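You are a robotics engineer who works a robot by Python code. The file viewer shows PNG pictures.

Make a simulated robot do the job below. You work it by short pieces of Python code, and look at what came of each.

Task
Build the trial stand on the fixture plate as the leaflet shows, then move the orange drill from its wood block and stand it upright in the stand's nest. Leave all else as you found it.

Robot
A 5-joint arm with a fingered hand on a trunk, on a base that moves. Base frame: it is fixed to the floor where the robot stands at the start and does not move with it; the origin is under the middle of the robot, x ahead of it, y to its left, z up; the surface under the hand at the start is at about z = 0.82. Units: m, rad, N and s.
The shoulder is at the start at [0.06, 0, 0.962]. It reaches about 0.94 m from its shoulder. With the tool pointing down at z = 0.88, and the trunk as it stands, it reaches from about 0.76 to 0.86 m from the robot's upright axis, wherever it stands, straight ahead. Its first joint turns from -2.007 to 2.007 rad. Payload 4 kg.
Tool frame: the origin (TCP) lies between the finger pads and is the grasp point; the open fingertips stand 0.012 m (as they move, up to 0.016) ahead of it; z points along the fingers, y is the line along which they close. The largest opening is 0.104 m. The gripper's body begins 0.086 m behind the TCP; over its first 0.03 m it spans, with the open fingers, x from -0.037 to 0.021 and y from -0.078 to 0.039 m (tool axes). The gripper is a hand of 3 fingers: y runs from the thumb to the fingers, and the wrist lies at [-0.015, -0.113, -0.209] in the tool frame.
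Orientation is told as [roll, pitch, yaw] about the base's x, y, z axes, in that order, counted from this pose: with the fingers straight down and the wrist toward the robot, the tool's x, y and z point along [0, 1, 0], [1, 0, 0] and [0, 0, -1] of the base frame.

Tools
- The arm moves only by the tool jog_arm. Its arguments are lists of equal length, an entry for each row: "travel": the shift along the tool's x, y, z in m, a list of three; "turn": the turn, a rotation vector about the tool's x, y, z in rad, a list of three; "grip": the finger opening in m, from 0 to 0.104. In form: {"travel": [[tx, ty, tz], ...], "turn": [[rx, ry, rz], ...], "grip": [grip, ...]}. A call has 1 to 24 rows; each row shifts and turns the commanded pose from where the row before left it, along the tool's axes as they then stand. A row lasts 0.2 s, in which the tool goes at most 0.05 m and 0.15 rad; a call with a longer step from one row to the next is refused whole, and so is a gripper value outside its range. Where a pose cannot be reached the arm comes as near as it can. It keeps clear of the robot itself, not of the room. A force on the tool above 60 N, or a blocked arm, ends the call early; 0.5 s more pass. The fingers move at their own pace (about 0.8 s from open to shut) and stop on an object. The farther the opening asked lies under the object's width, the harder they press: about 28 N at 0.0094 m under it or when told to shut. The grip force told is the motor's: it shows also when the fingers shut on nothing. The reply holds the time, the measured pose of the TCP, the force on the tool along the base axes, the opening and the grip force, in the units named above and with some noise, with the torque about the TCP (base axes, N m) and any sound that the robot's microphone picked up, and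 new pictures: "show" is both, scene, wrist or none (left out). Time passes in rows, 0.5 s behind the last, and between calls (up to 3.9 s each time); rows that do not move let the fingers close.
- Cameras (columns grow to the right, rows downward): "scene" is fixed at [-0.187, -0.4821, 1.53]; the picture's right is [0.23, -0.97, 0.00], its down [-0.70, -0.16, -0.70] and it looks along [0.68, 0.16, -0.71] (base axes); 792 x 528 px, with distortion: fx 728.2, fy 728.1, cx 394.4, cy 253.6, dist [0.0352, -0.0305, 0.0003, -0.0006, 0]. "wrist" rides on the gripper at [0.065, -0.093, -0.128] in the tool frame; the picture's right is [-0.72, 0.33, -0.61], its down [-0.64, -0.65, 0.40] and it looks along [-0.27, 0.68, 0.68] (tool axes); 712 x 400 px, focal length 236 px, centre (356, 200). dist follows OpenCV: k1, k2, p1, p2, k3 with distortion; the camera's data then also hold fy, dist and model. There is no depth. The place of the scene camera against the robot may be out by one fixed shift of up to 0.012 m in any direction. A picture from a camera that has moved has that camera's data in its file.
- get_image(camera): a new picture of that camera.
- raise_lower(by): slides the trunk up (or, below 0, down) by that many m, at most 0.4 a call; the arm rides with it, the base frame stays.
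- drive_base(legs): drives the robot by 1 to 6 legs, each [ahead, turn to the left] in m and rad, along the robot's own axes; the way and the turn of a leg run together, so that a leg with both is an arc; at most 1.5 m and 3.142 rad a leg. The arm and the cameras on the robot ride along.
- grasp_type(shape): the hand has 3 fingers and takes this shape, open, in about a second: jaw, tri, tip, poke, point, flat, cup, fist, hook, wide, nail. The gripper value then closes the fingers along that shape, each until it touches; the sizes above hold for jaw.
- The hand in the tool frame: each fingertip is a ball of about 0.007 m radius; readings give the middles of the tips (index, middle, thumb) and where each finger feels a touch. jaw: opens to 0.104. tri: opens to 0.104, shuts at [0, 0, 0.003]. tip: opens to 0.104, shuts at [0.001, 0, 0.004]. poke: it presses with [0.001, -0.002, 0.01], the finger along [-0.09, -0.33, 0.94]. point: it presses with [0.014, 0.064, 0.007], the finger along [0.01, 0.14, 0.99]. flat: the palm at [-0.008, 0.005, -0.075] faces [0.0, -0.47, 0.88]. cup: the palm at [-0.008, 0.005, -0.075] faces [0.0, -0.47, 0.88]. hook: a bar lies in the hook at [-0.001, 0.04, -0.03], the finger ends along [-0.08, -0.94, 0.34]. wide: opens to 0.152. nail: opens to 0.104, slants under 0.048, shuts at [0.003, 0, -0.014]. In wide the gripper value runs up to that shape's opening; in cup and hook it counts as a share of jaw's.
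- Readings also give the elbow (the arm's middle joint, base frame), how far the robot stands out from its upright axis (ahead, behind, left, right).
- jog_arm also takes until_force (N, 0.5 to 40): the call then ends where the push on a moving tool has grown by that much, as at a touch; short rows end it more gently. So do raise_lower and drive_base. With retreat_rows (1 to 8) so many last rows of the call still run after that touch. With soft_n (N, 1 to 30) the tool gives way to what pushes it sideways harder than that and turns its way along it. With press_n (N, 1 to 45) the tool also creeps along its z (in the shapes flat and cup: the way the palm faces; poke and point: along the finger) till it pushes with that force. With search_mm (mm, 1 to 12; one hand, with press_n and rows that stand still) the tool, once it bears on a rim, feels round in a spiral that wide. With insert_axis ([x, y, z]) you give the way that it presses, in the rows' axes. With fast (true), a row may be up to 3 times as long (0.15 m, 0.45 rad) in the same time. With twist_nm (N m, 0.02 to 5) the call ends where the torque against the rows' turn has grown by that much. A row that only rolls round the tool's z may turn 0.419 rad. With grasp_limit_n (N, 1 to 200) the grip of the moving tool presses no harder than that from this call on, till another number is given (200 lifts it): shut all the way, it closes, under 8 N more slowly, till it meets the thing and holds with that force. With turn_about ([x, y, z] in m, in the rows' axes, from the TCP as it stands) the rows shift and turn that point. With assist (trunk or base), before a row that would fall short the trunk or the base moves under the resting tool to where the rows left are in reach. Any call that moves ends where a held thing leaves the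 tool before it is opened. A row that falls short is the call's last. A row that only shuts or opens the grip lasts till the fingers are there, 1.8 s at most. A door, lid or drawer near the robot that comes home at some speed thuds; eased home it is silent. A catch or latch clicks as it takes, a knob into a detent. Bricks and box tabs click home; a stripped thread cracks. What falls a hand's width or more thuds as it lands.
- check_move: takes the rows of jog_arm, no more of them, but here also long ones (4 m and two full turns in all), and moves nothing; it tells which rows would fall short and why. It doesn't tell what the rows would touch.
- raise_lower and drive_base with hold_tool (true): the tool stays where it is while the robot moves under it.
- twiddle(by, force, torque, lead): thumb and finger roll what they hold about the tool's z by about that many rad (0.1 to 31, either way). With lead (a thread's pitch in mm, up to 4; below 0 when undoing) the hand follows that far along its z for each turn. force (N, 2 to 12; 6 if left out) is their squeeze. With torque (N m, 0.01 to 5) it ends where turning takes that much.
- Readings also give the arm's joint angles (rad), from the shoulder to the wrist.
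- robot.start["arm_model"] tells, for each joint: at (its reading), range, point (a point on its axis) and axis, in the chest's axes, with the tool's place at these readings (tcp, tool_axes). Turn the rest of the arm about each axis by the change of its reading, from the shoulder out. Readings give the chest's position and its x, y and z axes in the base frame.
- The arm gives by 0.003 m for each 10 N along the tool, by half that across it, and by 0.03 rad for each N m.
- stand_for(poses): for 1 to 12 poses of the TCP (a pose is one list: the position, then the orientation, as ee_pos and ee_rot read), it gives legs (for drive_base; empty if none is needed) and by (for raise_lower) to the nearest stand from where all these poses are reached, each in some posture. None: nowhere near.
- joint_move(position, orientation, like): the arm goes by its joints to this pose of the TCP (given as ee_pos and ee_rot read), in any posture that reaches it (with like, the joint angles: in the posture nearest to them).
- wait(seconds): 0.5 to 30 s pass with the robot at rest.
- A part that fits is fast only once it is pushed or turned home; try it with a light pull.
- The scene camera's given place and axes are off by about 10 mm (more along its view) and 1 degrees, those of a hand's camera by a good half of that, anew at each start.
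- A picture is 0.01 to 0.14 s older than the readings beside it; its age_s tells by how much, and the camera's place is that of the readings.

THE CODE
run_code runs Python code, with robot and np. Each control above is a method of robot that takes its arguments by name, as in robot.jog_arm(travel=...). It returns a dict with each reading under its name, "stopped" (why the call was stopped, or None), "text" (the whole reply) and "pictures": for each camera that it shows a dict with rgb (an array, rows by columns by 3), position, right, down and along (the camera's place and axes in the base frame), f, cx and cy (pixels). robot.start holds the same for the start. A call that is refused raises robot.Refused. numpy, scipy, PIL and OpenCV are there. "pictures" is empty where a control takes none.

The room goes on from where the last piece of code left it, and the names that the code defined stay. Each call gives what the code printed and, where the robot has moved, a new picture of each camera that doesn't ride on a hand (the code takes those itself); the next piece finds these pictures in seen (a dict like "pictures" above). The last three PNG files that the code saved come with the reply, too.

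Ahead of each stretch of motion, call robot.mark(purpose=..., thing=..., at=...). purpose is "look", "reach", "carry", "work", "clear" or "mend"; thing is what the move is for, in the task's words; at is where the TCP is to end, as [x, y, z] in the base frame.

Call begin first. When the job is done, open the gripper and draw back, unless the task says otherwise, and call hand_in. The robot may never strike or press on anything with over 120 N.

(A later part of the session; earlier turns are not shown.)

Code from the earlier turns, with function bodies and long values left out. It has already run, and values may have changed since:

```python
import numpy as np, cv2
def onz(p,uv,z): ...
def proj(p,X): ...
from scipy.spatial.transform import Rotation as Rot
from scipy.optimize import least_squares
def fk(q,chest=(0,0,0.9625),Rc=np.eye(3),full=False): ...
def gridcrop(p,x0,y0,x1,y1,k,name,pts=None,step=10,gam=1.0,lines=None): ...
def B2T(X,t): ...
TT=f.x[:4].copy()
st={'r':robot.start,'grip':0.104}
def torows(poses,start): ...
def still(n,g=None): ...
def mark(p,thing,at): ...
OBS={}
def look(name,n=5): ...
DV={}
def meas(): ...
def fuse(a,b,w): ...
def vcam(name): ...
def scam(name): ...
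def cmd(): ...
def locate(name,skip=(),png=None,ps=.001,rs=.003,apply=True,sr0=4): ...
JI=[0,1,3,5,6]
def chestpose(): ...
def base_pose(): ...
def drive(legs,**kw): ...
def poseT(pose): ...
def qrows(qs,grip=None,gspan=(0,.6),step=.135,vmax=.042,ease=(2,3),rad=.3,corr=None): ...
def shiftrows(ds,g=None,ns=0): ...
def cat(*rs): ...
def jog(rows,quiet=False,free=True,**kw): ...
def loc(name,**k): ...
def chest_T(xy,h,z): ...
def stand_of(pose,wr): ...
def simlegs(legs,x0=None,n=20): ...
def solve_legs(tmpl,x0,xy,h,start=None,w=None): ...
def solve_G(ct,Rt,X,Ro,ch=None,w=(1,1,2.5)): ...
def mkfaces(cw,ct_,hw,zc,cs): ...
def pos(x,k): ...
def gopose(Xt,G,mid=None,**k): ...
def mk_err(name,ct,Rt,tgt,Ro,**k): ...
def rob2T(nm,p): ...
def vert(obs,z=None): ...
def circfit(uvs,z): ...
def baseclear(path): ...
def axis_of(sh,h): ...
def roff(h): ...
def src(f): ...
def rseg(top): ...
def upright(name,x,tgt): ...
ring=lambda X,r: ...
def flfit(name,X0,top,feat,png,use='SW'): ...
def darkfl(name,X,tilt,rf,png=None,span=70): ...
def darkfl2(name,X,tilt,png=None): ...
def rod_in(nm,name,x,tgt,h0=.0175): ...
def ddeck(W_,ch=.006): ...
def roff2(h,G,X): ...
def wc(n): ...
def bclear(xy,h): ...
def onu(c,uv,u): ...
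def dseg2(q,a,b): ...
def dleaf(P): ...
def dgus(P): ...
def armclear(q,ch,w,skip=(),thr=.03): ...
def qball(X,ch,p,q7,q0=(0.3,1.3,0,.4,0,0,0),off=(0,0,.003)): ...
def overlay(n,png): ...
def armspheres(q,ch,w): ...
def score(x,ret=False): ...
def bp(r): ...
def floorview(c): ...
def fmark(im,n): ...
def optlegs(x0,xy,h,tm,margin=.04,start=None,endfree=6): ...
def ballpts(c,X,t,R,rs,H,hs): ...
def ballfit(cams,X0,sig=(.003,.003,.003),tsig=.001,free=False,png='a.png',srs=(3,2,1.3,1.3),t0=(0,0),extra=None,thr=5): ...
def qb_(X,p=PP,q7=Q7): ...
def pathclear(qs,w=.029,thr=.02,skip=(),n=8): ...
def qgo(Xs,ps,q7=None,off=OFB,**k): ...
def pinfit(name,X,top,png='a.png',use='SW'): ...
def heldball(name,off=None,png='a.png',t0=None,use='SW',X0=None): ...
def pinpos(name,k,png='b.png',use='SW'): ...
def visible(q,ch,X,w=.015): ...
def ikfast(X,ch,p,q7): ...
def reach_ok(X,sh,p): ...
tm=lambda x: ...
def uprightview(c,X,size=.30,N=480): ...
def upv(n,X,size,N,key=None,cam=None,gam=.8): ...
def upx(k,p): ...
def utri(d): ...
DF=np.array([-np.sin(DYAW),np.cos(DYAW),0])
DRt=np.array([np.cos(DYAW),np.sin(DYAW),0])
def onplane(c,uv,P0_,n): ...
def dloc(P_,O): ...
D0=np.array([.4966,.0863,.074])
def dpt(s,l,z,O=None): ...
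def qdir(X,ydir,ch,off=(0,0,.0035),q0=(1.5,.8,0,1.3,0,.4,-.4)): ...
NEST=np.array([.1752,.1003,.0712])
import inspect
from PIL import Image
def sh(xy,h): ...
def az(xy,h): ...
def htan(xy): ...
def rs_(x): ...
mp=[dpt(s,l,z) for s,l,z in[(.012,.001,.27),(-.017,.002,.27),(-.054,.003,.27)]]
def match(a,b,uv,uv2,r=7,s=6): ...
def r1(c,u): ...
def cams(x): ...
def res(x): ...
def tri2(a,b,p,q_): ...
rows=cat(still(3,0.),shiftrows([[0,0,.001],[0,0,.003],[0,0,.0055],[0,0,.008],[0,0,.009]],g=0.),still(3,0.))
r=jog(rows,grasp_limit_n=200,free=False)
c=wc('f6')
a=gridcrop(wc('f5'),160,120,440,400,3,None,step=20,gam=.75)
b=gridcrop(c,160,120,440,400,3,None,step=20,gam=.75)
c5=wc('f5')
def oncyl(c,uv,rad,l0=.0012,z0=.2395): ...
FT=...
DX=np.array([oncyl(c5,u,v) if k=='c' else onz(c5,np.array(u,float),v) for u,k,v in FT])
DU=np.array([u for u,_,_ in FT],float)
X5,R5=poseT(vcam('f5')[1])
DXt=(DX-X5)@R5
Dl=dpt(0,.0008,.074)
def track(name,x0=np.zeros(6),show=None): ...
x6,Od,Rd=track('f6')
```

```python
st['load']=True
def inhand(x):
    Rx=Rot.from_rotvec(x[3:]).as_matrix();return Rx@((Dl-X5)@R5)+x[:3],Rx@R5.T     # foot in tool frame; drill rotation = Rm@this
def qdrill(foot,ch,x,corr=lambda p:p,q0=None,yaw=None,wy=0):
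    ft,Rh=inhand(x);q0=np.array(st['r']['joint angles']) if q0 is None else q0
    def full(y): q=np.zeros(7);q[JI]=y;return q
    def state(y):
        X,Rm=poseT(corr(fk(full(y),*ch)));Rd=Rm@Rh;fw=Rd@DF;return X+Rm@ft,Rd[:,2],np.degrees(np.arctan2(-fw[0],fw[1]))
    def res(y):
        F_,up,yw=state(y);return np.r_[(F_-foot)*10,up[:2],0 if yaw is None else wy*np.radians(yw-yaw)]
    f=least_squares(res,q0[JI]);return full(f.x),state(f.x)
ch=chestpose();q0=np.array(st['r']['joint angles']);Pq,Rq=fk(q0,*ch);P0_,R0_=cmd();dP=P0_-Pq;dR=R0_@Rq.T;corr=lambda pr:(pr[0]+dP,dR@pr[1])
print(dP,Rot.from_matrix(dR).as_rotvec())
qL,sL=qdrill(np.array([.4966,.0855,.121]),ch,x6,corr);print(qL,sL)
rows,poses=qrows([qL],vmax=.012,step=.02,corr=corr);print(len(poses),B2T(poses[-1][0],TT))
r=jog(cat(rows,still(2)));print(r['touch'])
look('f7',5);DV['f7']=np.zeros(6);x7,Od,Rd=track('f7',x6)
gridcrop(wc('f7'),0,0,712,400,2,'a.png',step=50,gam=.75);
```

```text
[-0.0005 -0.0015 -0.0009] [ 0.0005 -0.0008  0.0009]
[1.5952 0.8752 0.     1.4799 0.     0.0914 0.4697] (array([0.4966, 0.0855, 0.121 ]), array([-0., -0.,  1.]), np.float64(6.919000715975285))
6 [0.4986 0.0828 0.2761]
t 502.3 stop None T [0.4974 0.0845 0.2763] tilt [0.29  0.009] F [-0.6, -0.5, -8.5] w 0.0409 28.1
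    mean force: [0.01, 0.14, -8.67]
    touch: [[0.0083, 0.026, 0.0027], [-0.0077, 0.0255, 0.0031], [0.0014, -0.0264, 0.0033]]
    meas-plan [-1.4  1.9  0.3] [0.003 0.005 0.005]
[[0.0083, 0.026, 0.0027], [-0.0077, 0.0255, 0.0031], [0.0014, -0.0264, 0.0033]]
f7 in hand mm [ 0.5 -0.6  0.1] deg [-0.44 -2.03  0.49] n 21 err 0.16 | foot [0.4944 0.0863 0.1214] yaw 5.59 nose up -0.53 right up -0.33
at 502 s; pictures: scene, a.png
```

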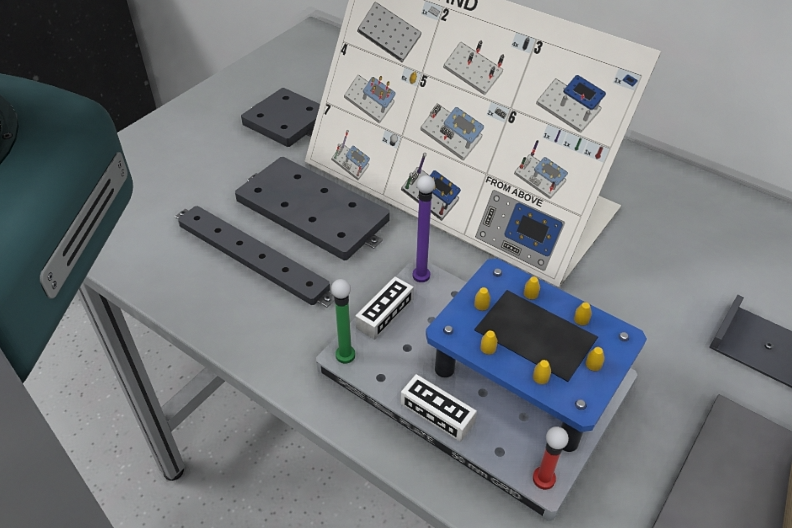

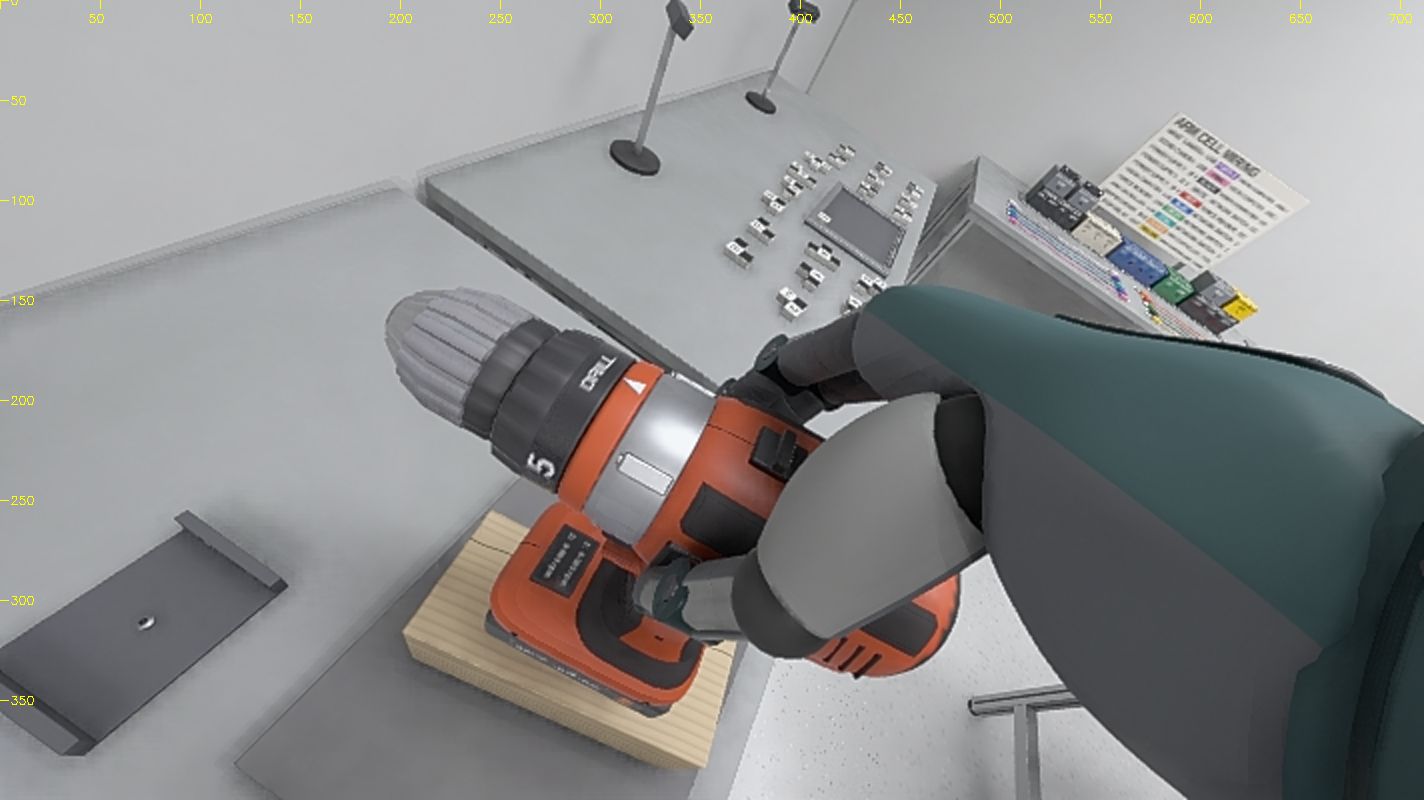

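```python
xy,h=base_pose();z0=B2T(chestpose()[0],TT)[2];q0=np.array(st['r']['joint angles'])
ch=chestpose();Pq,Rq=fk(q0,*ch);Pm,Rm_=meas();dPl=ch[1].T@(Pm-Pq);dRl=Rq.T@Rm_
def endstate(a,t):
    e,hh=simlegs([[a,t]])[-1];ch2=chest_T(e,hh,z0);cr=lambda pr:(pr[0]+ch2[1]@dPl,pr[1]@dRl)
    q,s=qdrill(NEST+np.array([0,0,.05]),ch2,x7,cr);return q,s,e,hh
def res(x):
    q,s,e,hh=endstate(*x);return np.r_[(s[2]-90)*.1,(q-q0)[[0,1,3]]]
f=least_squares(res,[-.67,1.47]);print(f.x,f.fun.round(3));q,s,e,hh=endstate(*f.x);print(q,s,e,hh)
leg=[[float(f.x[0]),float(f.x[1])]];pth=simlegs(leg,n=16);print(baseclear(pth))
ft,Rh=inhand(x7)
for p in pth[::2]+[pth[-1]]:
    ch2=chest_T(p[0],p[1],z0);X,Rm=poseT(fk(q0,*ch2));print(p[0].round(3),round(p[1]),(X+Rm@ft).round(3),armclear(q0,ch2,.05,skip=('dbody','dgrip','dsel','dsw','batt'),thr=.06))
SC=np.array([.326,-.362,.670]);sc=[]
for n,o_ in OBS.items():
    try: c=wc(n)
    except Exception: continue
    d=SC-np.array(c['position']);u=proj(c,SC)
    if d@np.array(c['along'])>0 and 20<u[0]<690 and 20<u[1]<380: sc.append((n,u.round(0)))
print(sc[:20])
```

```text
[-0.6968  1.5138] [-0.004  0.034  0.011 -0.014]
[1.6267 0.8886 0.     1.4589 0.     0.0947 0.4739] (array([0.1752, 0.1003, 0.1212]), array([0., 0., 1.]), np.float64(89.95596707575032)) [ 0.5238 -0.5087] 115.33198911597692
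{'leg': 0.258, 'cab': 0.899, 'bin': 0.706, 'leg2': 0.238}
[-0.055 -0.35 ] 34 [0.477 0.101 0.122] {}
[ 0.    -0.417] 45 [0.438 0.126 0.122] {}
[ 0.067 -0.473] 56 [0.394 0.143 0.122] {}
[ 0.144 -0.515] 67 [0.349 0.152 0.122] {}
[ 0.226 -0.542] 77 [0.303 0.151 0.122] {}
[ 0.313 -0.553] 88 [0.257 0.142 0.122] {}
[ 0.399 -0.547] 99 [0.214 0.125 0.122] {}
[ 0.484 -0.526] 110 [0.175 0.1   0.122] {}
[ 0.524 -0.509] 115 [0.158 0.085 0.122] {}
[]
at 502 s; pictures: none, as the robot has not moved
```

```python
leg=[[-.690,1.503]]
print(endstate(*leg[0]))
r=drive(leg);print(r['text'])
look('f8',5);DV['f8']=np.zeros(6);x8,Od,Rd=track('f8',x7)
gridcrop(wc('f8'),0,0,712,400,2,'a.png',step=50,gam=.75);
```

```text
(array([1.6249, 0.8843, 0.    , 1.4675, 0.    , 0.0903, 0.4739]), (array([0.1752, 0.1003, 0.1212]), array([ 0., -0.,  1.]), np.float64(89.43984235694518)), array([ 0.5177, -0.5103]), np.float64(114.71239236940667))
t 506.9 stop None T [0.174  0.0861 0.2756] tilt [0.289 0.011] F [-0.4, -0.4, -8.9] w 0.0406 28.6
    touch: [[0.0084, 0.0274, 0.0033], [-0.0089, 0.0272, 0.0028], [0.0002, -0.0265, 0.0029]]
    cut short: leg 1
base (array([ 0.5296, -0.5151]), np.float64(114.49536386195008)) shoulder [ 0.475  -0.54    0.5089]
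time_s: 506.9
ee_pos: [0.2909, -0.4988, 1.1197]
ee_rot: [0.29, 0.011, -0.355]
wrist_force: [-0.4, -0.4, -8.9]
ft_torque: [-0.04, 0.0, 0.0]
gripper_width: 0.0406
grip_force: 28.6
shape: tri
fingertips: [[0.0091, 0.0301, 0.0046], [-0.0091, 0.0311, 0.0043], [0.0003, -0.0308, 0.0031]]
touch: [[0.0084, 0.0274, 0.0033], [-0.0089, 0.0272, 0.0028], [0.0002, -0.0265, 0.0029]]
joint angles: [1.593, 0.88, 0.0, 1.473, 0.0, 0.099, 0.464]
elbow: [-0.1157, -0.5334, 1.5404]
trunk travel left (down, up): [-0.866, 0.124]
robot x, y, heading: [-0.3982, -0.5946, 1.598]
stands out: [0.286, 0.286, 0.326, 0.753]
chest position: [-0.4011, -0.5957, 1.3523]
chest axes: [[-0.032, 0.9995, -0.0002], [-0.9995, -0.032, 0.001], [0.001, 0.0003, 1.0]]
cut short: leg 1
f8 in hand mm [ 0.1 -0.3 -0.1] deg [-0.36 -2.89 -0.35] n 18 err 0.28 | foot [0.1748 0.0837 0.1207] yaw 92.42 nose up -1.42 right up -0.27
at 507 s; pictures: scene, a.png
```

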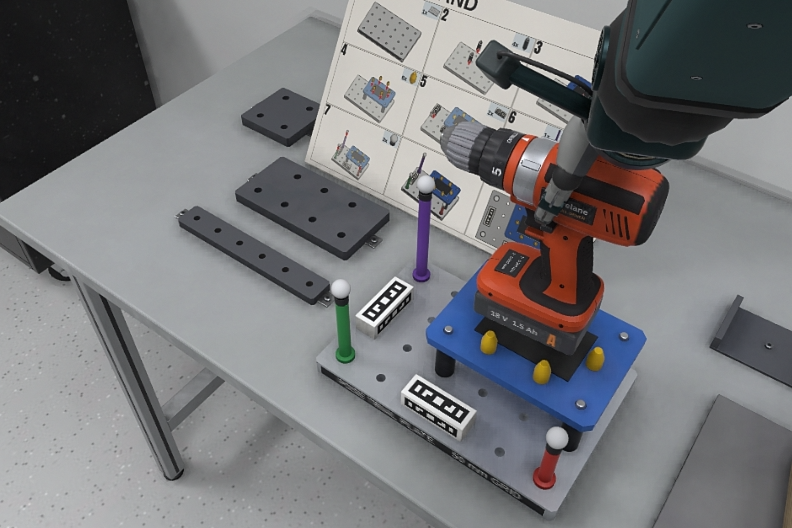

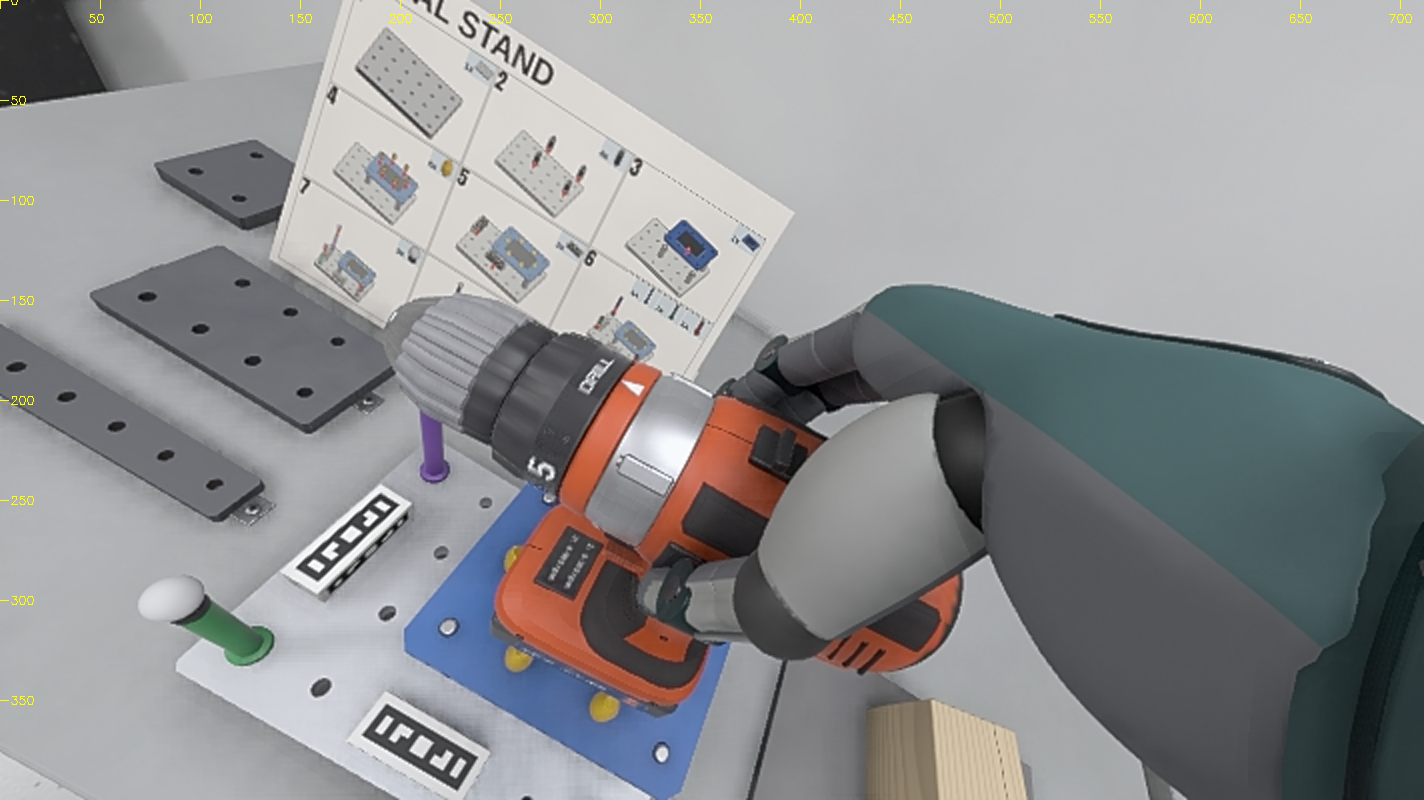

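```python
loc('f9',png='a.png',skip=('yp0','yp1','yp2','yp3','yp4','yp5','purple'),ps=.002,rs=.005)
x9,Od,Rd=track('f9',x8)
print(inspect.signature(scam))
def battpts(Od,Rd,L=.103,Wd=.067,hz=(0,.012,.03)):
    return np.array([Od+Rd@(a*L/2*DF+b*Wd/2*DRt+np.array([0,0,z])) for z in hz for a,b in[(1,1),(1,-1),(-1,-1),(-1,1)]])
try: cs=scam('f9')
except Exception as e: print(e)
Bp=battpts(Od,Rd)
pins=np.array([[.145,.055,.094],[.205,.055,.094],[.24,.1,.094],[.145,.145,.094],[.205,.145,.094],[.11,.1,.094]])
gridcrop(cs,440,220,660,420,6,'b.png',step=20,gam=.7,pts=proj(cs,pins),lines=[proj(cs,Bp[[0,1,2,3,0]])]);
```

```text
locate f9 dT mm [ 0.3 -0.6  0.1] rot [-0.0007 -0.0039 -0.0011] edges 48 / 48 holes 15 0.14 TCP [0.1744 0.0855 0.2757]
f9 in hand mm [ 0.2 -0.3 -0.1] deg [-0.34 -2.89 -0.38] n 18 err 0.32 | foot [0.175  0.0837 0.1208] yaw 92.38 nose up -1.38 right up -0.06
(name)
at 507 s; pictures: a.png, b.png
```

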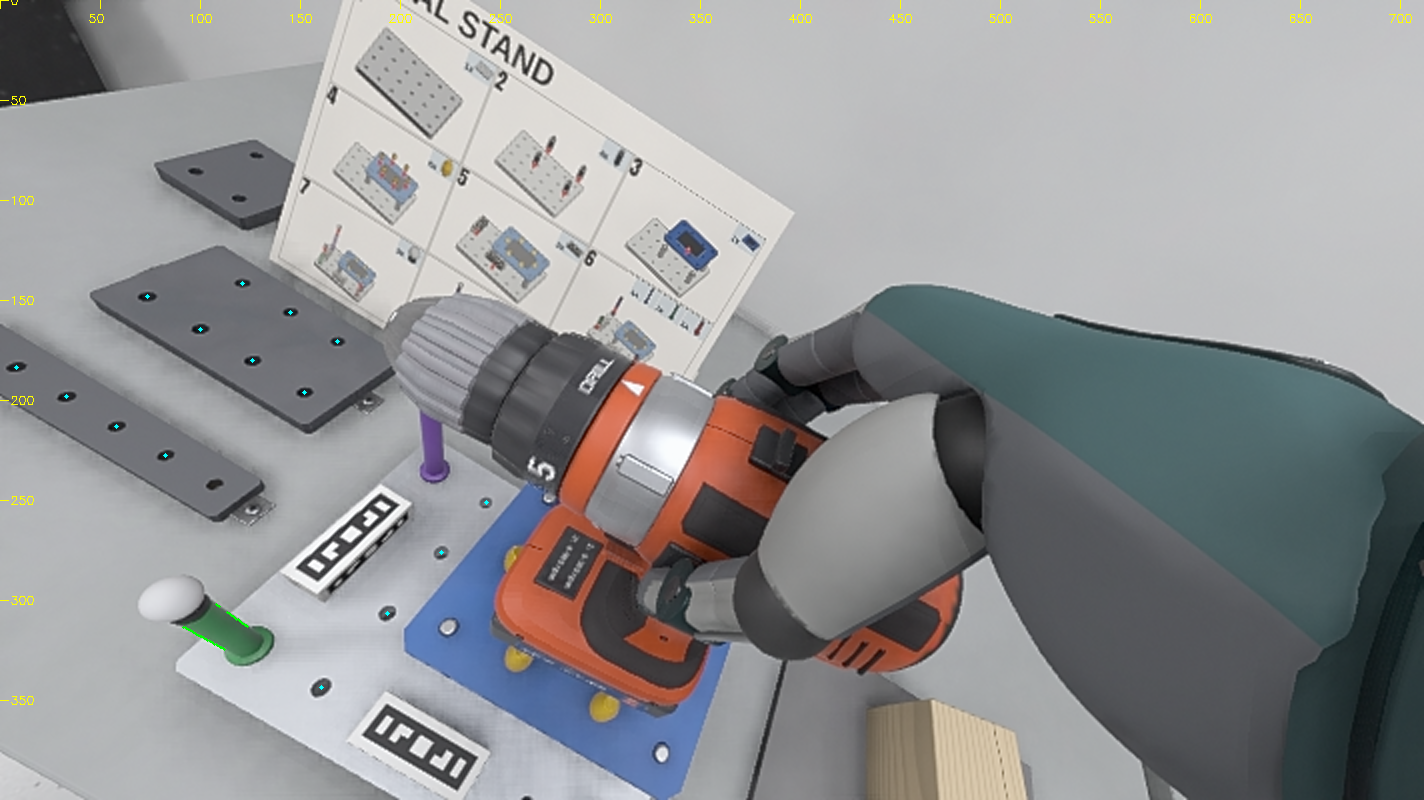

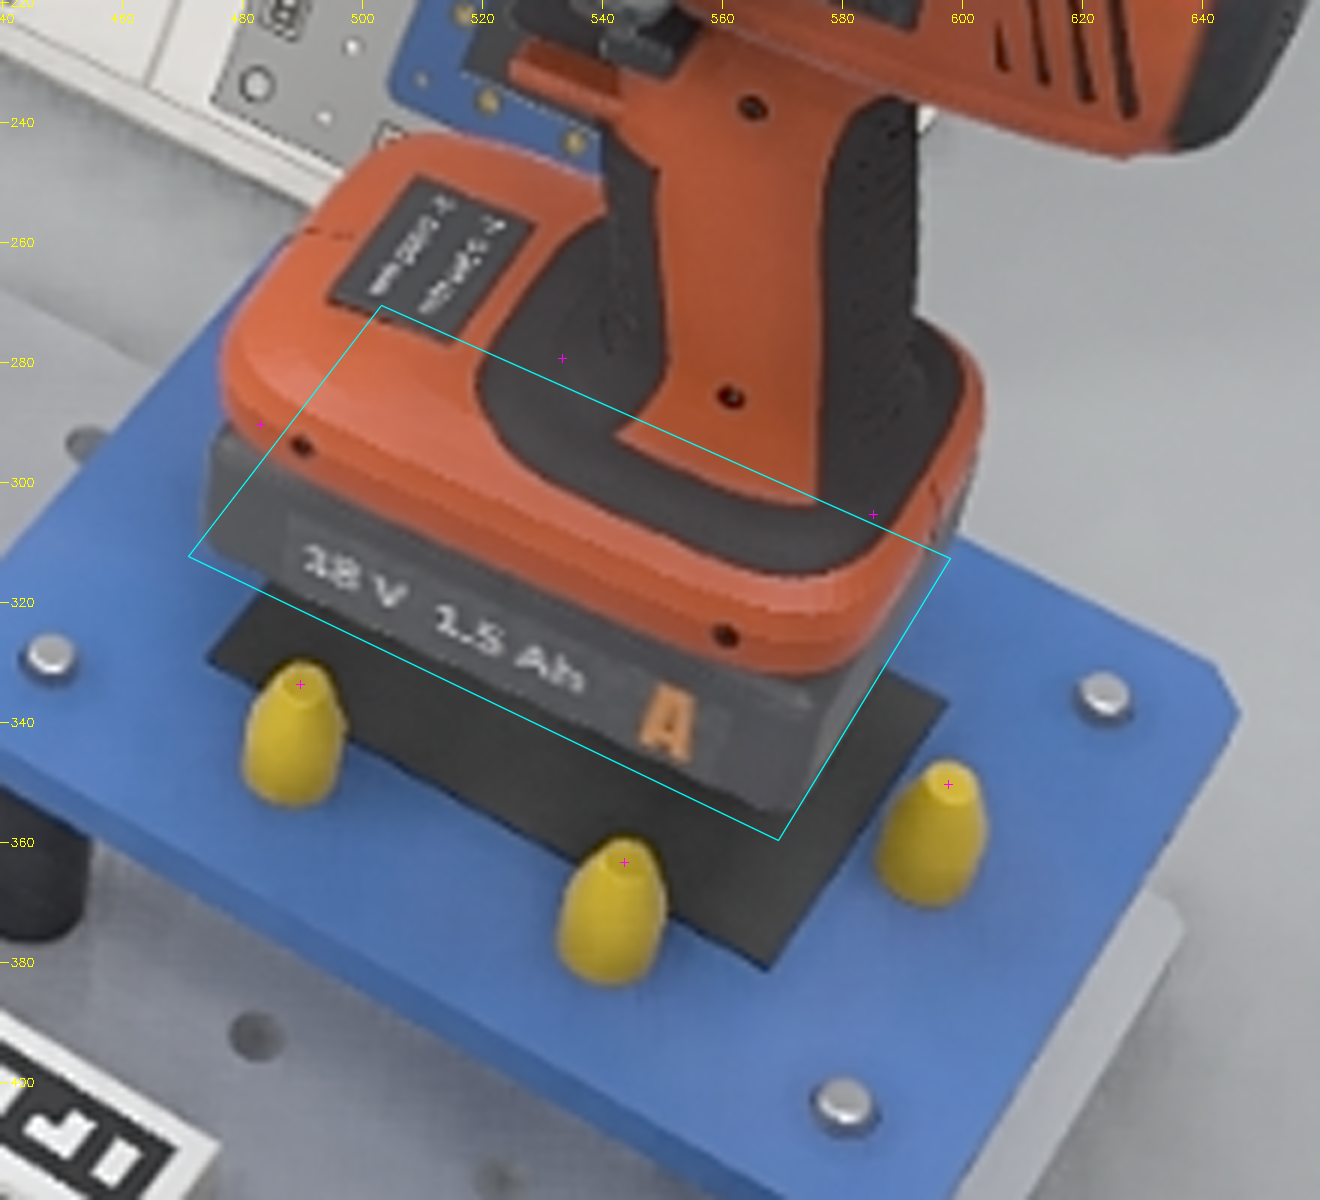

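```python
c9=wc('f9')
SP=np.array([(509.5,248.8),(529.3,257),(514.3,277),(494,269.5),(490,293.8),(560.6,325.5),(561.6,285.7),(497,258.8)])
gridcrop(c9,235,245,365,365,9,'a.png',step=10,gam=.7,pts=proj(c9,Bp[:4]));
```

```text
at 507 s; pictures: a.png
```

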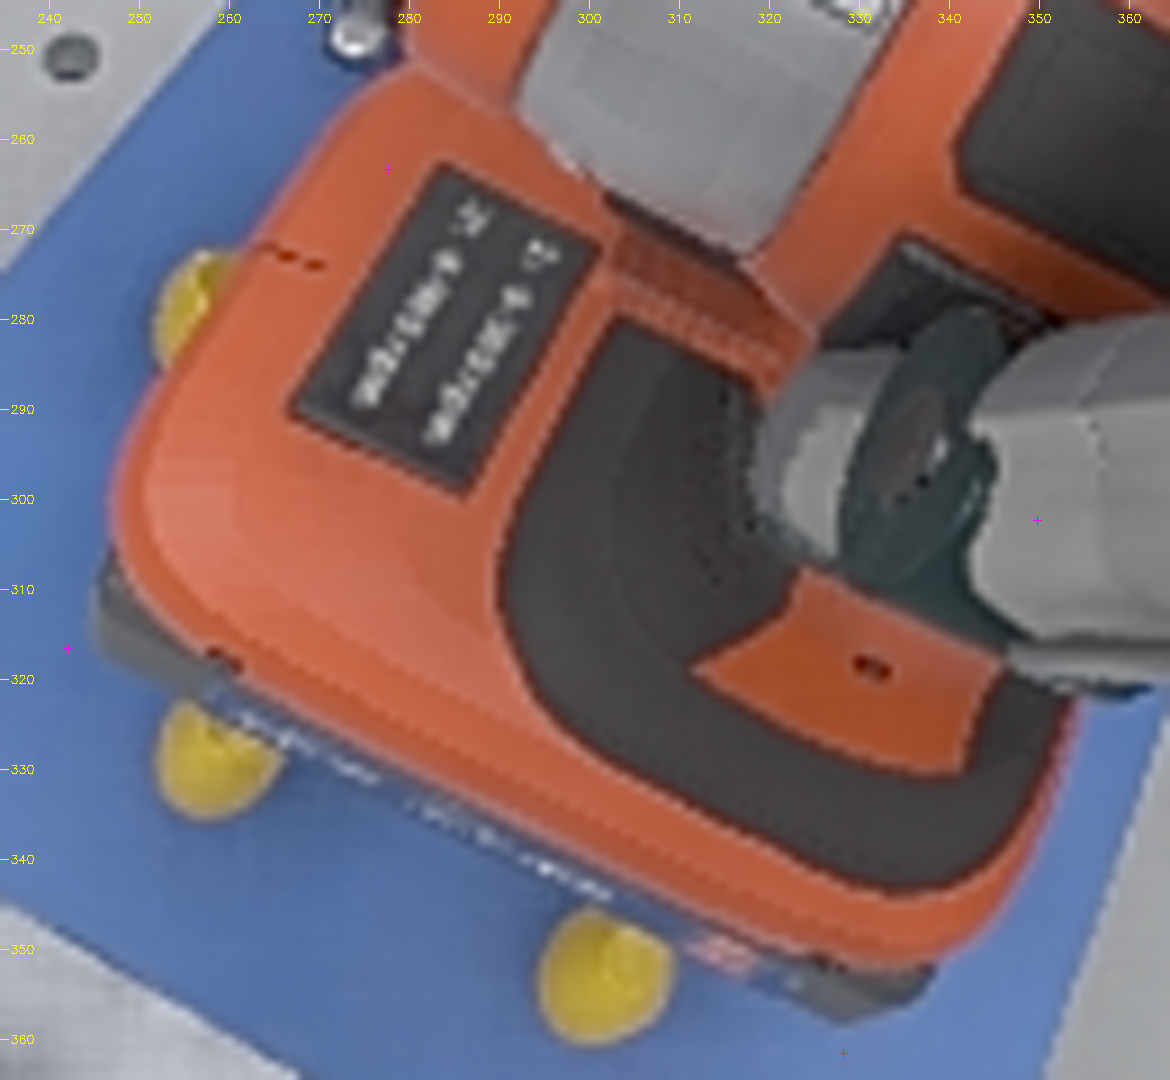

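```python
WP=np.array([(283.7,262.3),(301.6,271.8),(286.3,299.8),(266.3,290.2),(259.3,317.8),(325.5,351.4),(331.3,318.6),(269.5,273.9)])
fw,rt,up=Rd@DF,Rd@DRt,Rd[:,2]
ext=[((570,355.3),(328.3,358.3))]
XS=[]
for a,b in list(zip(SP,WP))+ext:
    X,g=tri2(cs,c9,a,b);XS.append(X);d=X-Od;print(X.round(4),'s,l,z',round(d@fw*1000,1),round(d@rt*1000,1),round(d@up*1000,1),'gap',round(g*1000,1))
XS=np.array(XS);d=XS[4]-XS[5];print('screw line yaw',np.degrees(np.arctan2(-d[0],d[1])),'pitch',np.degrees(np.arcsin(d[2]/np.linalg.norm(d))))
print('label centre l',(XS[:4].mean(0)-Od)@rt,'screw mid s',(XS[4:6].mean(0)-Od)@fw)
# bottom edge in the scene picture
E=np.array([(478,313.3),(500,323.6),(530,337.3),(560,351.5)]);Xe=onz(cs,E,Od[2]);print([(round((x-Od)@fw*1000,1),round((x-Od)@rt*1000,1)) for x in Xe])
```

```text
[0.1317 0.0989 0.1704] s,l,z 41.4 16.9 50.7 gap 0.3
[0.1527 0.0997 0.1714] s,l,z 20.4 16.8 51.2 gap 0.1
[0.1543 0.0685 0.172 ] s,l,z 20.1 -14.4 51.7 gap 0.3
[0.1334 0.0675 0.1697] s,l,z 41.0 -14.6 49.9 gap 0.0
[0.1422 0.0471 0.16  ] s,l,z 33.4 -35.2 40.0 gap 0.3
[0.2118 0.0511 0.1612] s,l,z -36.4 -34.1 39.6 gap 0.9
[0.1983 0.07   0.1883] s,l,z -24.3 -14.8 66.9 gap 0.5
[0.127  0.083  0.1671] s,l,z 46.8 1.2 47.4 gap 1.3
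[0.2263 0.0549 0.1245] s,l,z -50.2 -31.0 2.5 gap 1.0
screw line yaw 93.28535202698203 pitch -1.039263277578692
label centre l 0.0012114441397499272 screw mid s -0.00151645745106923
[(np.float64(44.7), np.float64(-31.6)), (np.float64(21.0), np.float64(-30.9)), (np.float64(-10.1), np.float64(-29.7)), (np.float64(-40.4), np.float64(-28.9))]
at 507 s; pictures: none, as the robot has not moved
```

```python
Dl=dpt(-.0005,.002,.074);YO=.7
ch=chestpose();q0=np.array(st['r']['joint angles']);Pq,Rq=fk(q0,*ch);P0_,R0_=cmd();dP=P0_-Pq;dR=R0_@Rq.T;corr=lambda pr:(pr[0]+dP,dR@pr[1])
print(dP,Rot.from_matrix(dR).as_rotvec(),Rot.from_matrix(vcam('f9')[1][1]@R0_.T).as_rotvec())
q1,s1=qdrill(NEST+np.array([0,-.002,.043]),ch,x9,corr,yaw=90-YO,wy=.35);q2,s2=qdrill(NEST+np.array([0,0,.030]),ch,x9,corr,yaw=90-YO,wy=.35);print(q2,s2)
rows,poses=qrows([q1,q2],vmax=.009,step=.02,corr=corr);print(len(poses))
r=jog(cat(rows,still(2)))
loc('f10',skip=('yp0','yp1','yp2','yp3','yp4','yp5','purple'),ps=.002,rs=.005)
x10,Od,Rd=track('f10',x9);cs=scam('f10');Bp=battpts(Od,Rd,Wd=.065)
gridcrop(cs,440,220,660,420,6,'b.png',step=20,gam=.7,pts=proj(cs,pins),lines=[proj(cs,Bp[[0,1,2,3,0]])])
gridcrop(wc('f10'),200,230,380,400,6,'a.png',step=10,gam=.7,pts=proj(wc('f10'),Bp[:4]));
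```

```text
[-0.0004  0.0004  0.0008] [ 0.0016 -0.0024 -0.0015] [-0.0014 -0.0017  0.0009]
[1.6077 0.9449 0.     1.4186 0.     0.077  0.4992] (array([0.1752, 0.1003, 0.1012]), array([0.0018, 0.0008, 1.    ]), np.float64(89.9424516615869))
6
t 508.6 stop None T [0.1791 0.1011 0.2563] tilt [0.313 0.005] F [0.2, -0.2, -9.1] w 0.04 28.1
    mean force: [-0.33, 0.12, -8.99]
    touch: [[0.0088, 0.0252, 0.0042], [-0.0093, 0.027, 0.0024], [-0.0007, -0.0257, 0.0035]]
    meas-plan [1.4 0.3 0.3] [-0.004 -0.     0.002]
locate f10 dT mm [ 0.5 -0.5 -0.2] rot [ 0.0003 -0.0023  0.0003] edges 53 / 55 holes 13 0.15 TCP [0.1796 0.1006 0.2561]
f10 in hand mm [ 0.2 -0.3  0.1] deg [-0.46 -2.88 -0.1 ] n 16 err 0.31 | foot [0.1768 0.1007 0.1009] yaw 89.78 nose up 0.0 right up 0.18
at 509 s; pictures: scene, b.png, a.png
```

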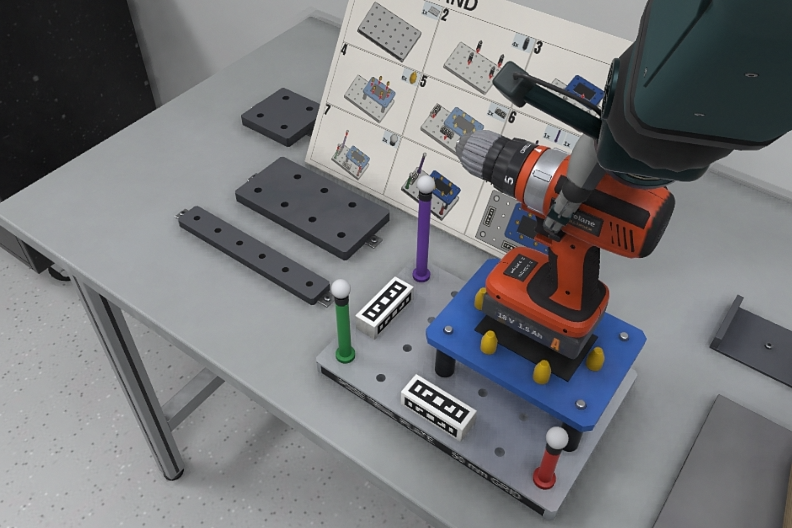

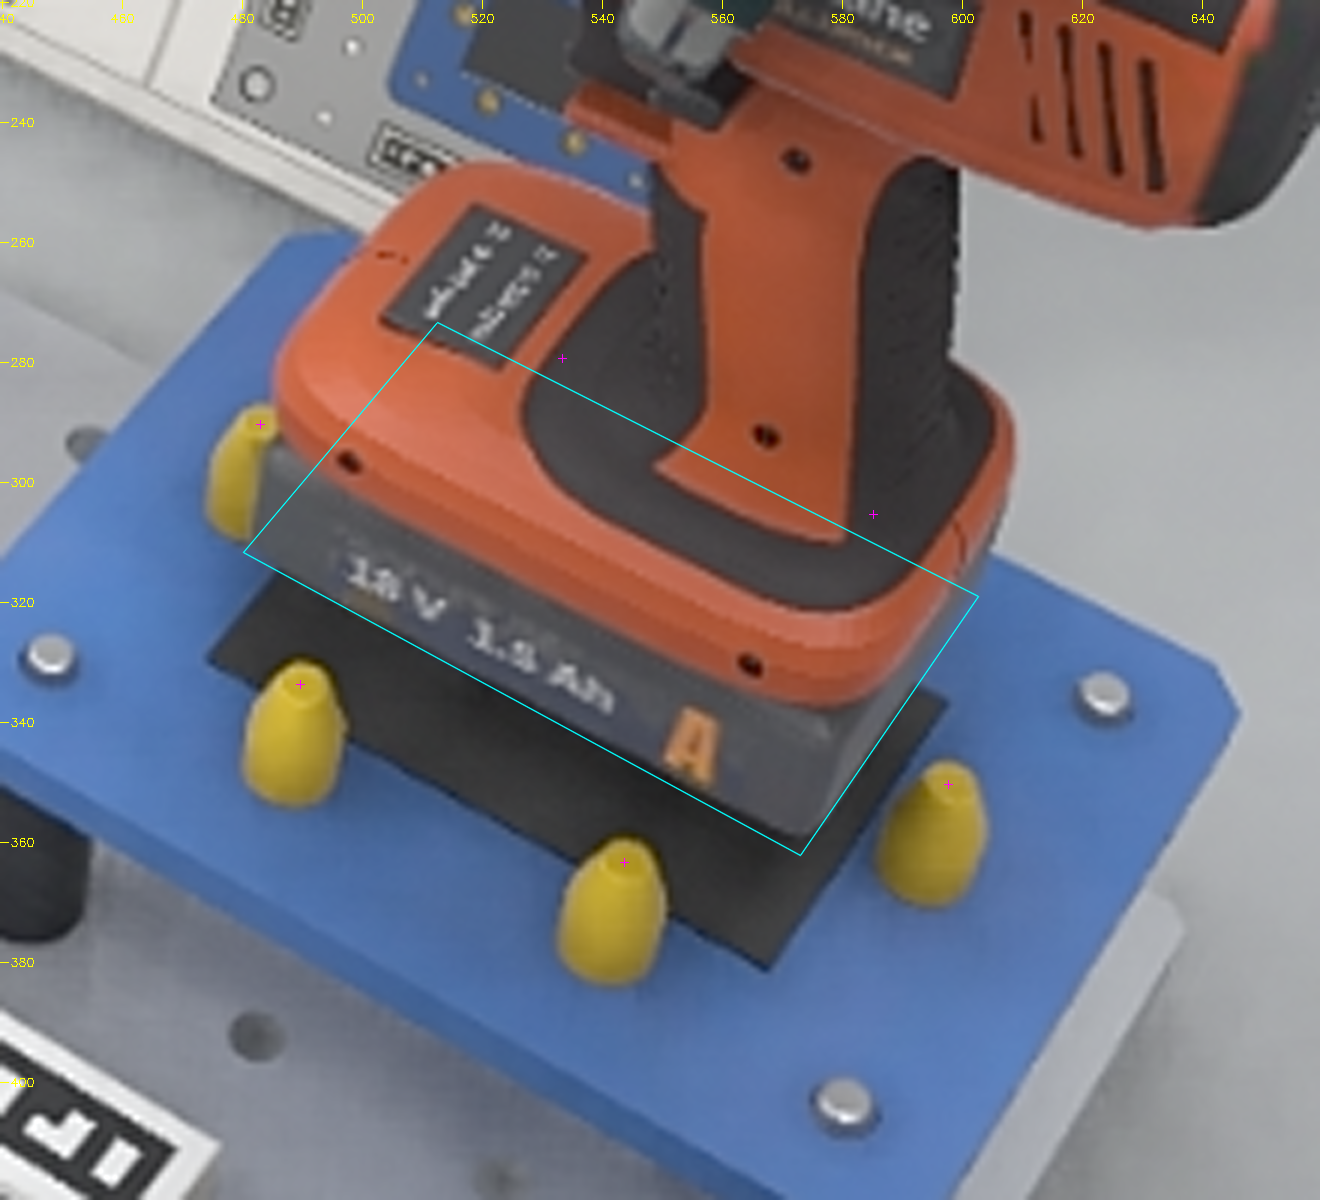

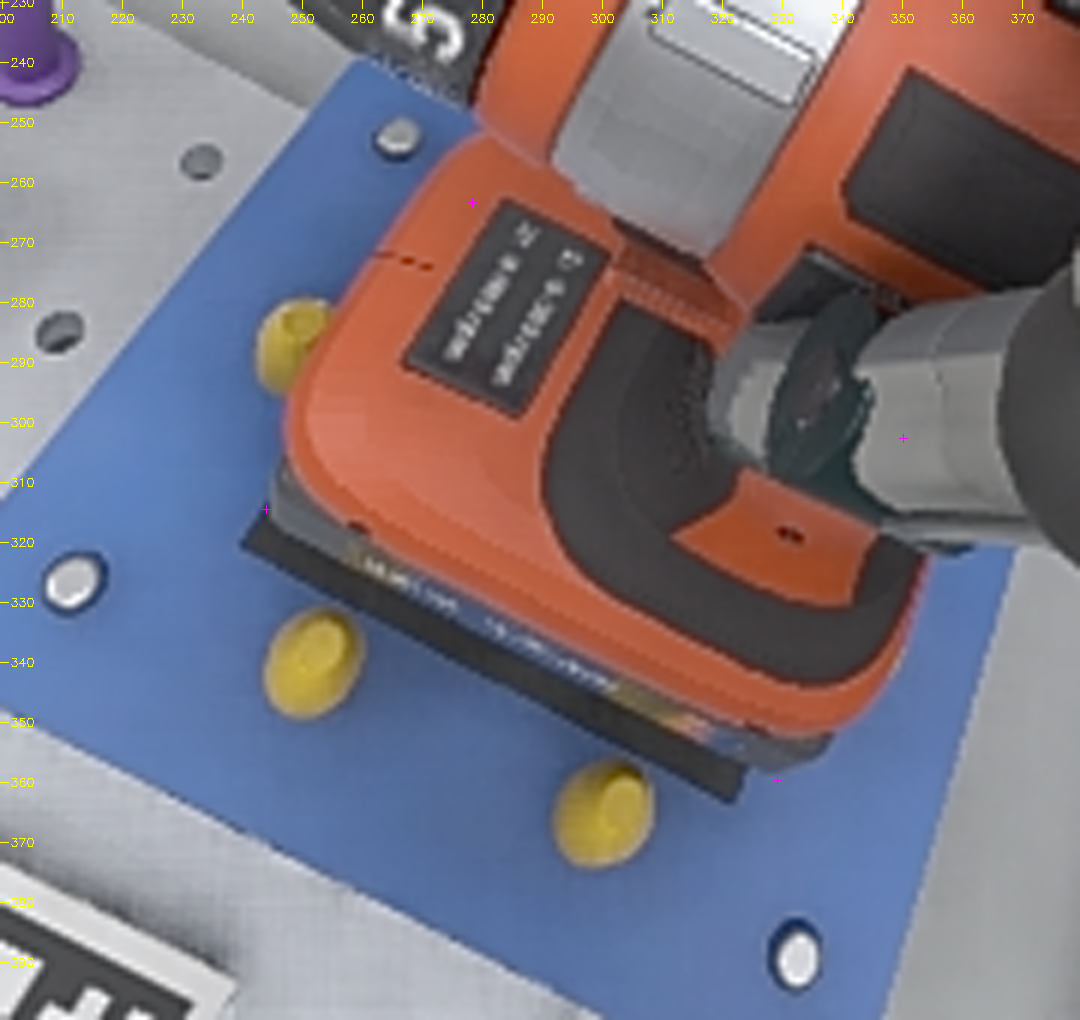

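```python
ch=chestpose();q0=np.array(st['r']['joint angles']);Pq,Rq=fk(q0,*ch);P0_,R0_=cmd();dP=P0_-Pq;dR=R0_@Rq.T;corr=lambda pr:(pr[0]+dP,dR@pr[1])
q1,s1=qdrill(NEST+np.array([0,0,.018]),ch,x10,corr);q2,s2=qdrill(NEST+np.array([0,0,.003]),ch,x10,corr);q3,s3=qdrill(NEST+np.array([0,0,-.004]),ch,x10,corr);print(s3)
rows,poses=qrows([q1,q2],vmax=.005,step=.02,ease=(1,2),corr=corr)
pe=poses[-1];p3=corr(fk(q3,*ch));ex=[fuse(p3,pe,w) for w in np.linspace(0,1,8)[1:]]
tr_,tu_=torows(poses+ex,(P0_,R0_));rows=dict(travel=tr_,turn=tu_,grip=[0.]*len(tr_));print(len(tr_))
st['load']=False
r=jog(rows,until_force=6,free=False);print(r['text'])
look('f11',3);locate('f11',skip=('yp0','yp1','yp2','yp3','yp4','yp5','purple'),ps=.002,rs=.005,apply=False)
x11,Od,Rd=track('f11',x10);cs=scam('f11');Bp=battpts(Od,Rd,Wd=.065)
gridcrop(cs,440,220,660,420,6,'b.png',step=20,gam=.7,pts=proj(cs,pins),lines=[proj(cs,Bp[[0,1,2,3,0]])]);
```

```text
(array([0.1752, 0.1003, 0.0672]), array([ 0., -0.,  1.]), np.float64(89.84372653425183))
14
t 512.2 stop stopped in row 14: the force on the tool changed by as much as was asked; the commanded pose now lies on the row's line, as far along as the tool got T [0.1773 0.1009 0.2265] tilt [0.315 0.006] F [-1.8, 0.1, -6.0] w 0.04 27.8
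    touch: [[0.0093, 0.0261, 0.0048], [-0.0091, 0.0269, 0.0024], [-0.0005, -0.0253, 0.0035]]
    stopped in row 14: the force on the tool changed by as much as was asked; the commanded pose now lies on the row's line, as far along as the tool got
    meas-plan [-0.7  0.2  4.2] [ 0.001 -0.001 -0.001]
time_s: 512.2
ee_pos: [0.3031, -0.5074, 1.07]
ee_rot: [0.316, 0.006, -0.396]
wrist_force: [-1.8, 0.1, -6.0]
ft_torque: [-0.03, 0.04, 0.0]
gripper_width: 0.04
grip_force: 27.8
shape: tri
fingertips: [[0.0091, 0.0301, 0.0046], [-0.0091, 0.0311, 0.0043], [0.0003, -0.0308, 0.0031]]
touch: [[0.0093, 0.0261, 0.0048], [-0.0091, 0.0269, 0.0024], [-0.0005, -0.0253, 0.0035]]
joint angles: [1.607, 1.005, 0.0, 1.4, 0.0, 0.033, 0.499]
elbow: [-0.0976, -0.539, 1.5028]
joints allow a turn about the tool's z of: [0.0, 0.0]
trunk travel left (down, up): [-0.866, 0.124]
robot x, y, heading: [-0.3982, -0.5946, 1.6]
stands out: [0.286, 0.286, 0.326, 0.763]
chest position: [-0.4015, -0.5959, 1.3523]
chest axes: [[-0.0323, 0.9995, -0.0001], [-0.9995, -0.0323, 0.0007], [0.0007, 0.0001, 1.0]]
stopped in row 14: the force on the tool changed by as much as was asked; the commanded pose now lies on the row's line, as far along as the tool got
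locate f11 dT mm [ 0.4 -0.8 -0.6] rot [-0.001  -0.0029  0.0008] edges 58 / 60 holes 14 0.17 TCP [0.1777 0.1002 0.2259]
f11 in hand mm [ 0.5 -0.4 -0.1] deg [-0.56 -2.87  0.16] n 15 err 0.28 | foot [0.1744 0.1003 0.0711] yaw 89.57 nose up 0.1 right up 0.24
at 512 s; pictures: scene, b.png
```

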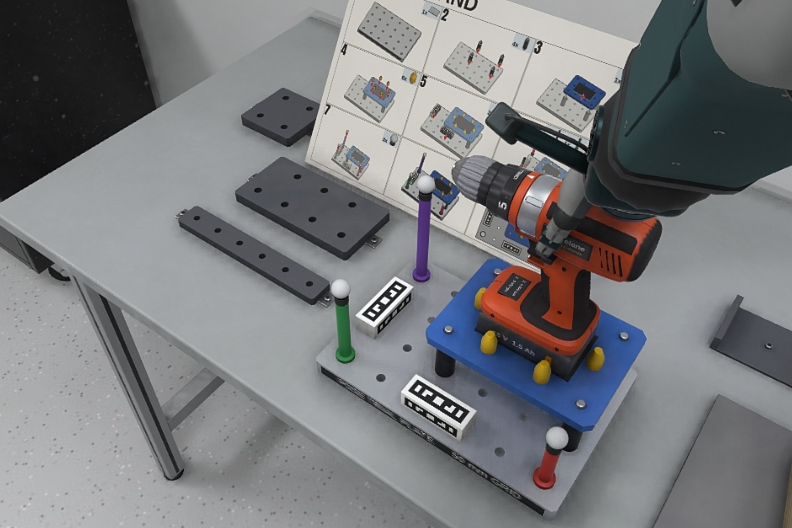

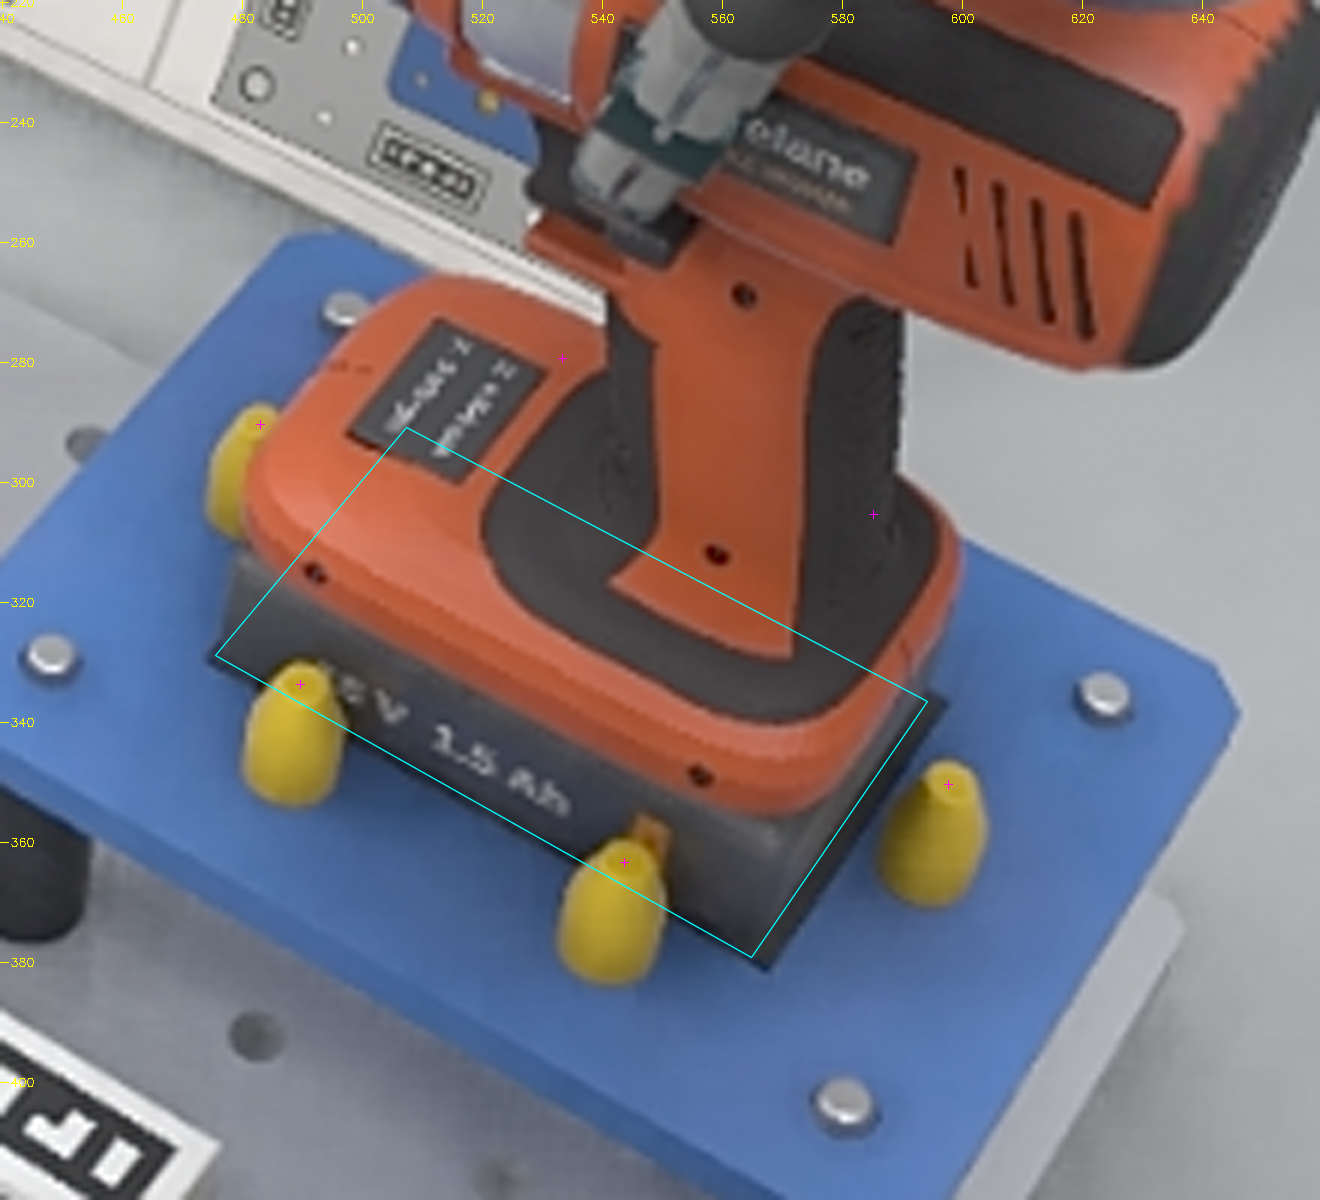

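```python
r=jog(cat(shiftrows([[0,0,-.0008],[0,0,-.0016]],g=0.),still(2,0.)),free=False)
Fz=r['mean force'][2];print(Fz)
if -3.5<Fz<6:
    mark('clear','orange drill',np.array([.23,.07,.37]))
    rows=dict(travel=[[0,0,0]]*4,turn=[[0,0,0]]*4,grip=[.044,.052,.07,.085])
    r=jog(rows,free=False);print(r['text'])
look('f12',3);locate('f12',skip=('yp0','yp1','yp2','yp3','yp4','yp5','purple'),ps=.002,rs=.005,apply=False)
x12,Od,Rd=track('f12',x11)
```

```text
t 513.0 stop None T [0.1772 0.1008 0.2257] tilt [0.314 0.006] F [-0.6, 0.6, -3.2] w 0.04 28.2
    mean force: [-1.89, 0.29, -3.26]
    touch: [[0.0094, 0.0253, 0.0042], [-0.0095, 0.0272, 0.0029], [0.0004, -0.0265, 0.003]]
    meas-plan [ 0.1 -0.5 -2.1] [-0.001  0.001  0.   ]
-3.26
t 516.0 stop None T [0.1783 0.1006 0.2257] tilt [0.314 0.005] F [-0.2, 0.4, 0.4] w 0.0852 0.0
    mean force: [-0.07, -0.01, -1.12]
    meas-plan [ 1.2 -0.7 -2.1] [-0.001 -0.     0.   ]
time_s: 516.0
ee_pos: [0.3026, -0.5092, 1.0693]
ee_rot: [0.314, 0.005, -0.396]
wrist_force: [-0.2, 0.4, 0.4]
mean force: [-0.07, -0.01, -1.12]
ft_torque: [-0.02, 0.0, -0.01]
gripper_width: 0.0852
grip_force: 0.0
shape: tri
fingertips: [[0.0089, 0.0494, 0.0043], [-0.009, 0.0491, 0.0038], [-0.0007, -0.0511, 0.003]]
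joint angles: [1.607, 1.007, 0.0, 1.4, 0.0, 0.031, 0.499]
elbow: [-0.0963, -0.538, 1.5012]
joints allow a turn about the tool's z of: [0.0, 0.0]
trunk travel left (down, up): [-0.866, 0.124]
robot x, y, heading: [-0.3982, -0.5946, 1.598]
stands out: [0.286, 0.286, 0.326, 0.77]
chest position: [-0.4024, -0.5958, 1.352]
chest axes: [[-0.0323, 0.9995, 0.0], [-0.9995, -0.0323, 0.0001], [0.0001, 0.0, 1.0]]
locate f12 dT mm [ 0.5 -0.3  0.1] rot [ 0.0009 -0.0041 -0.0005] edges 46 / 48 holes 14 0.16 TCP [0.1788 0.1003 0.2258]
f12 in hand mm [ 0.7 -0.7  0.2] deg [-0.49 -2.94  0.33] n 14 err 0.29 | foot [0.1751 0.1    0.0708] yaw 89.35 nose up 0.12 right up 0.19
at 516 s; pictures: scene
```

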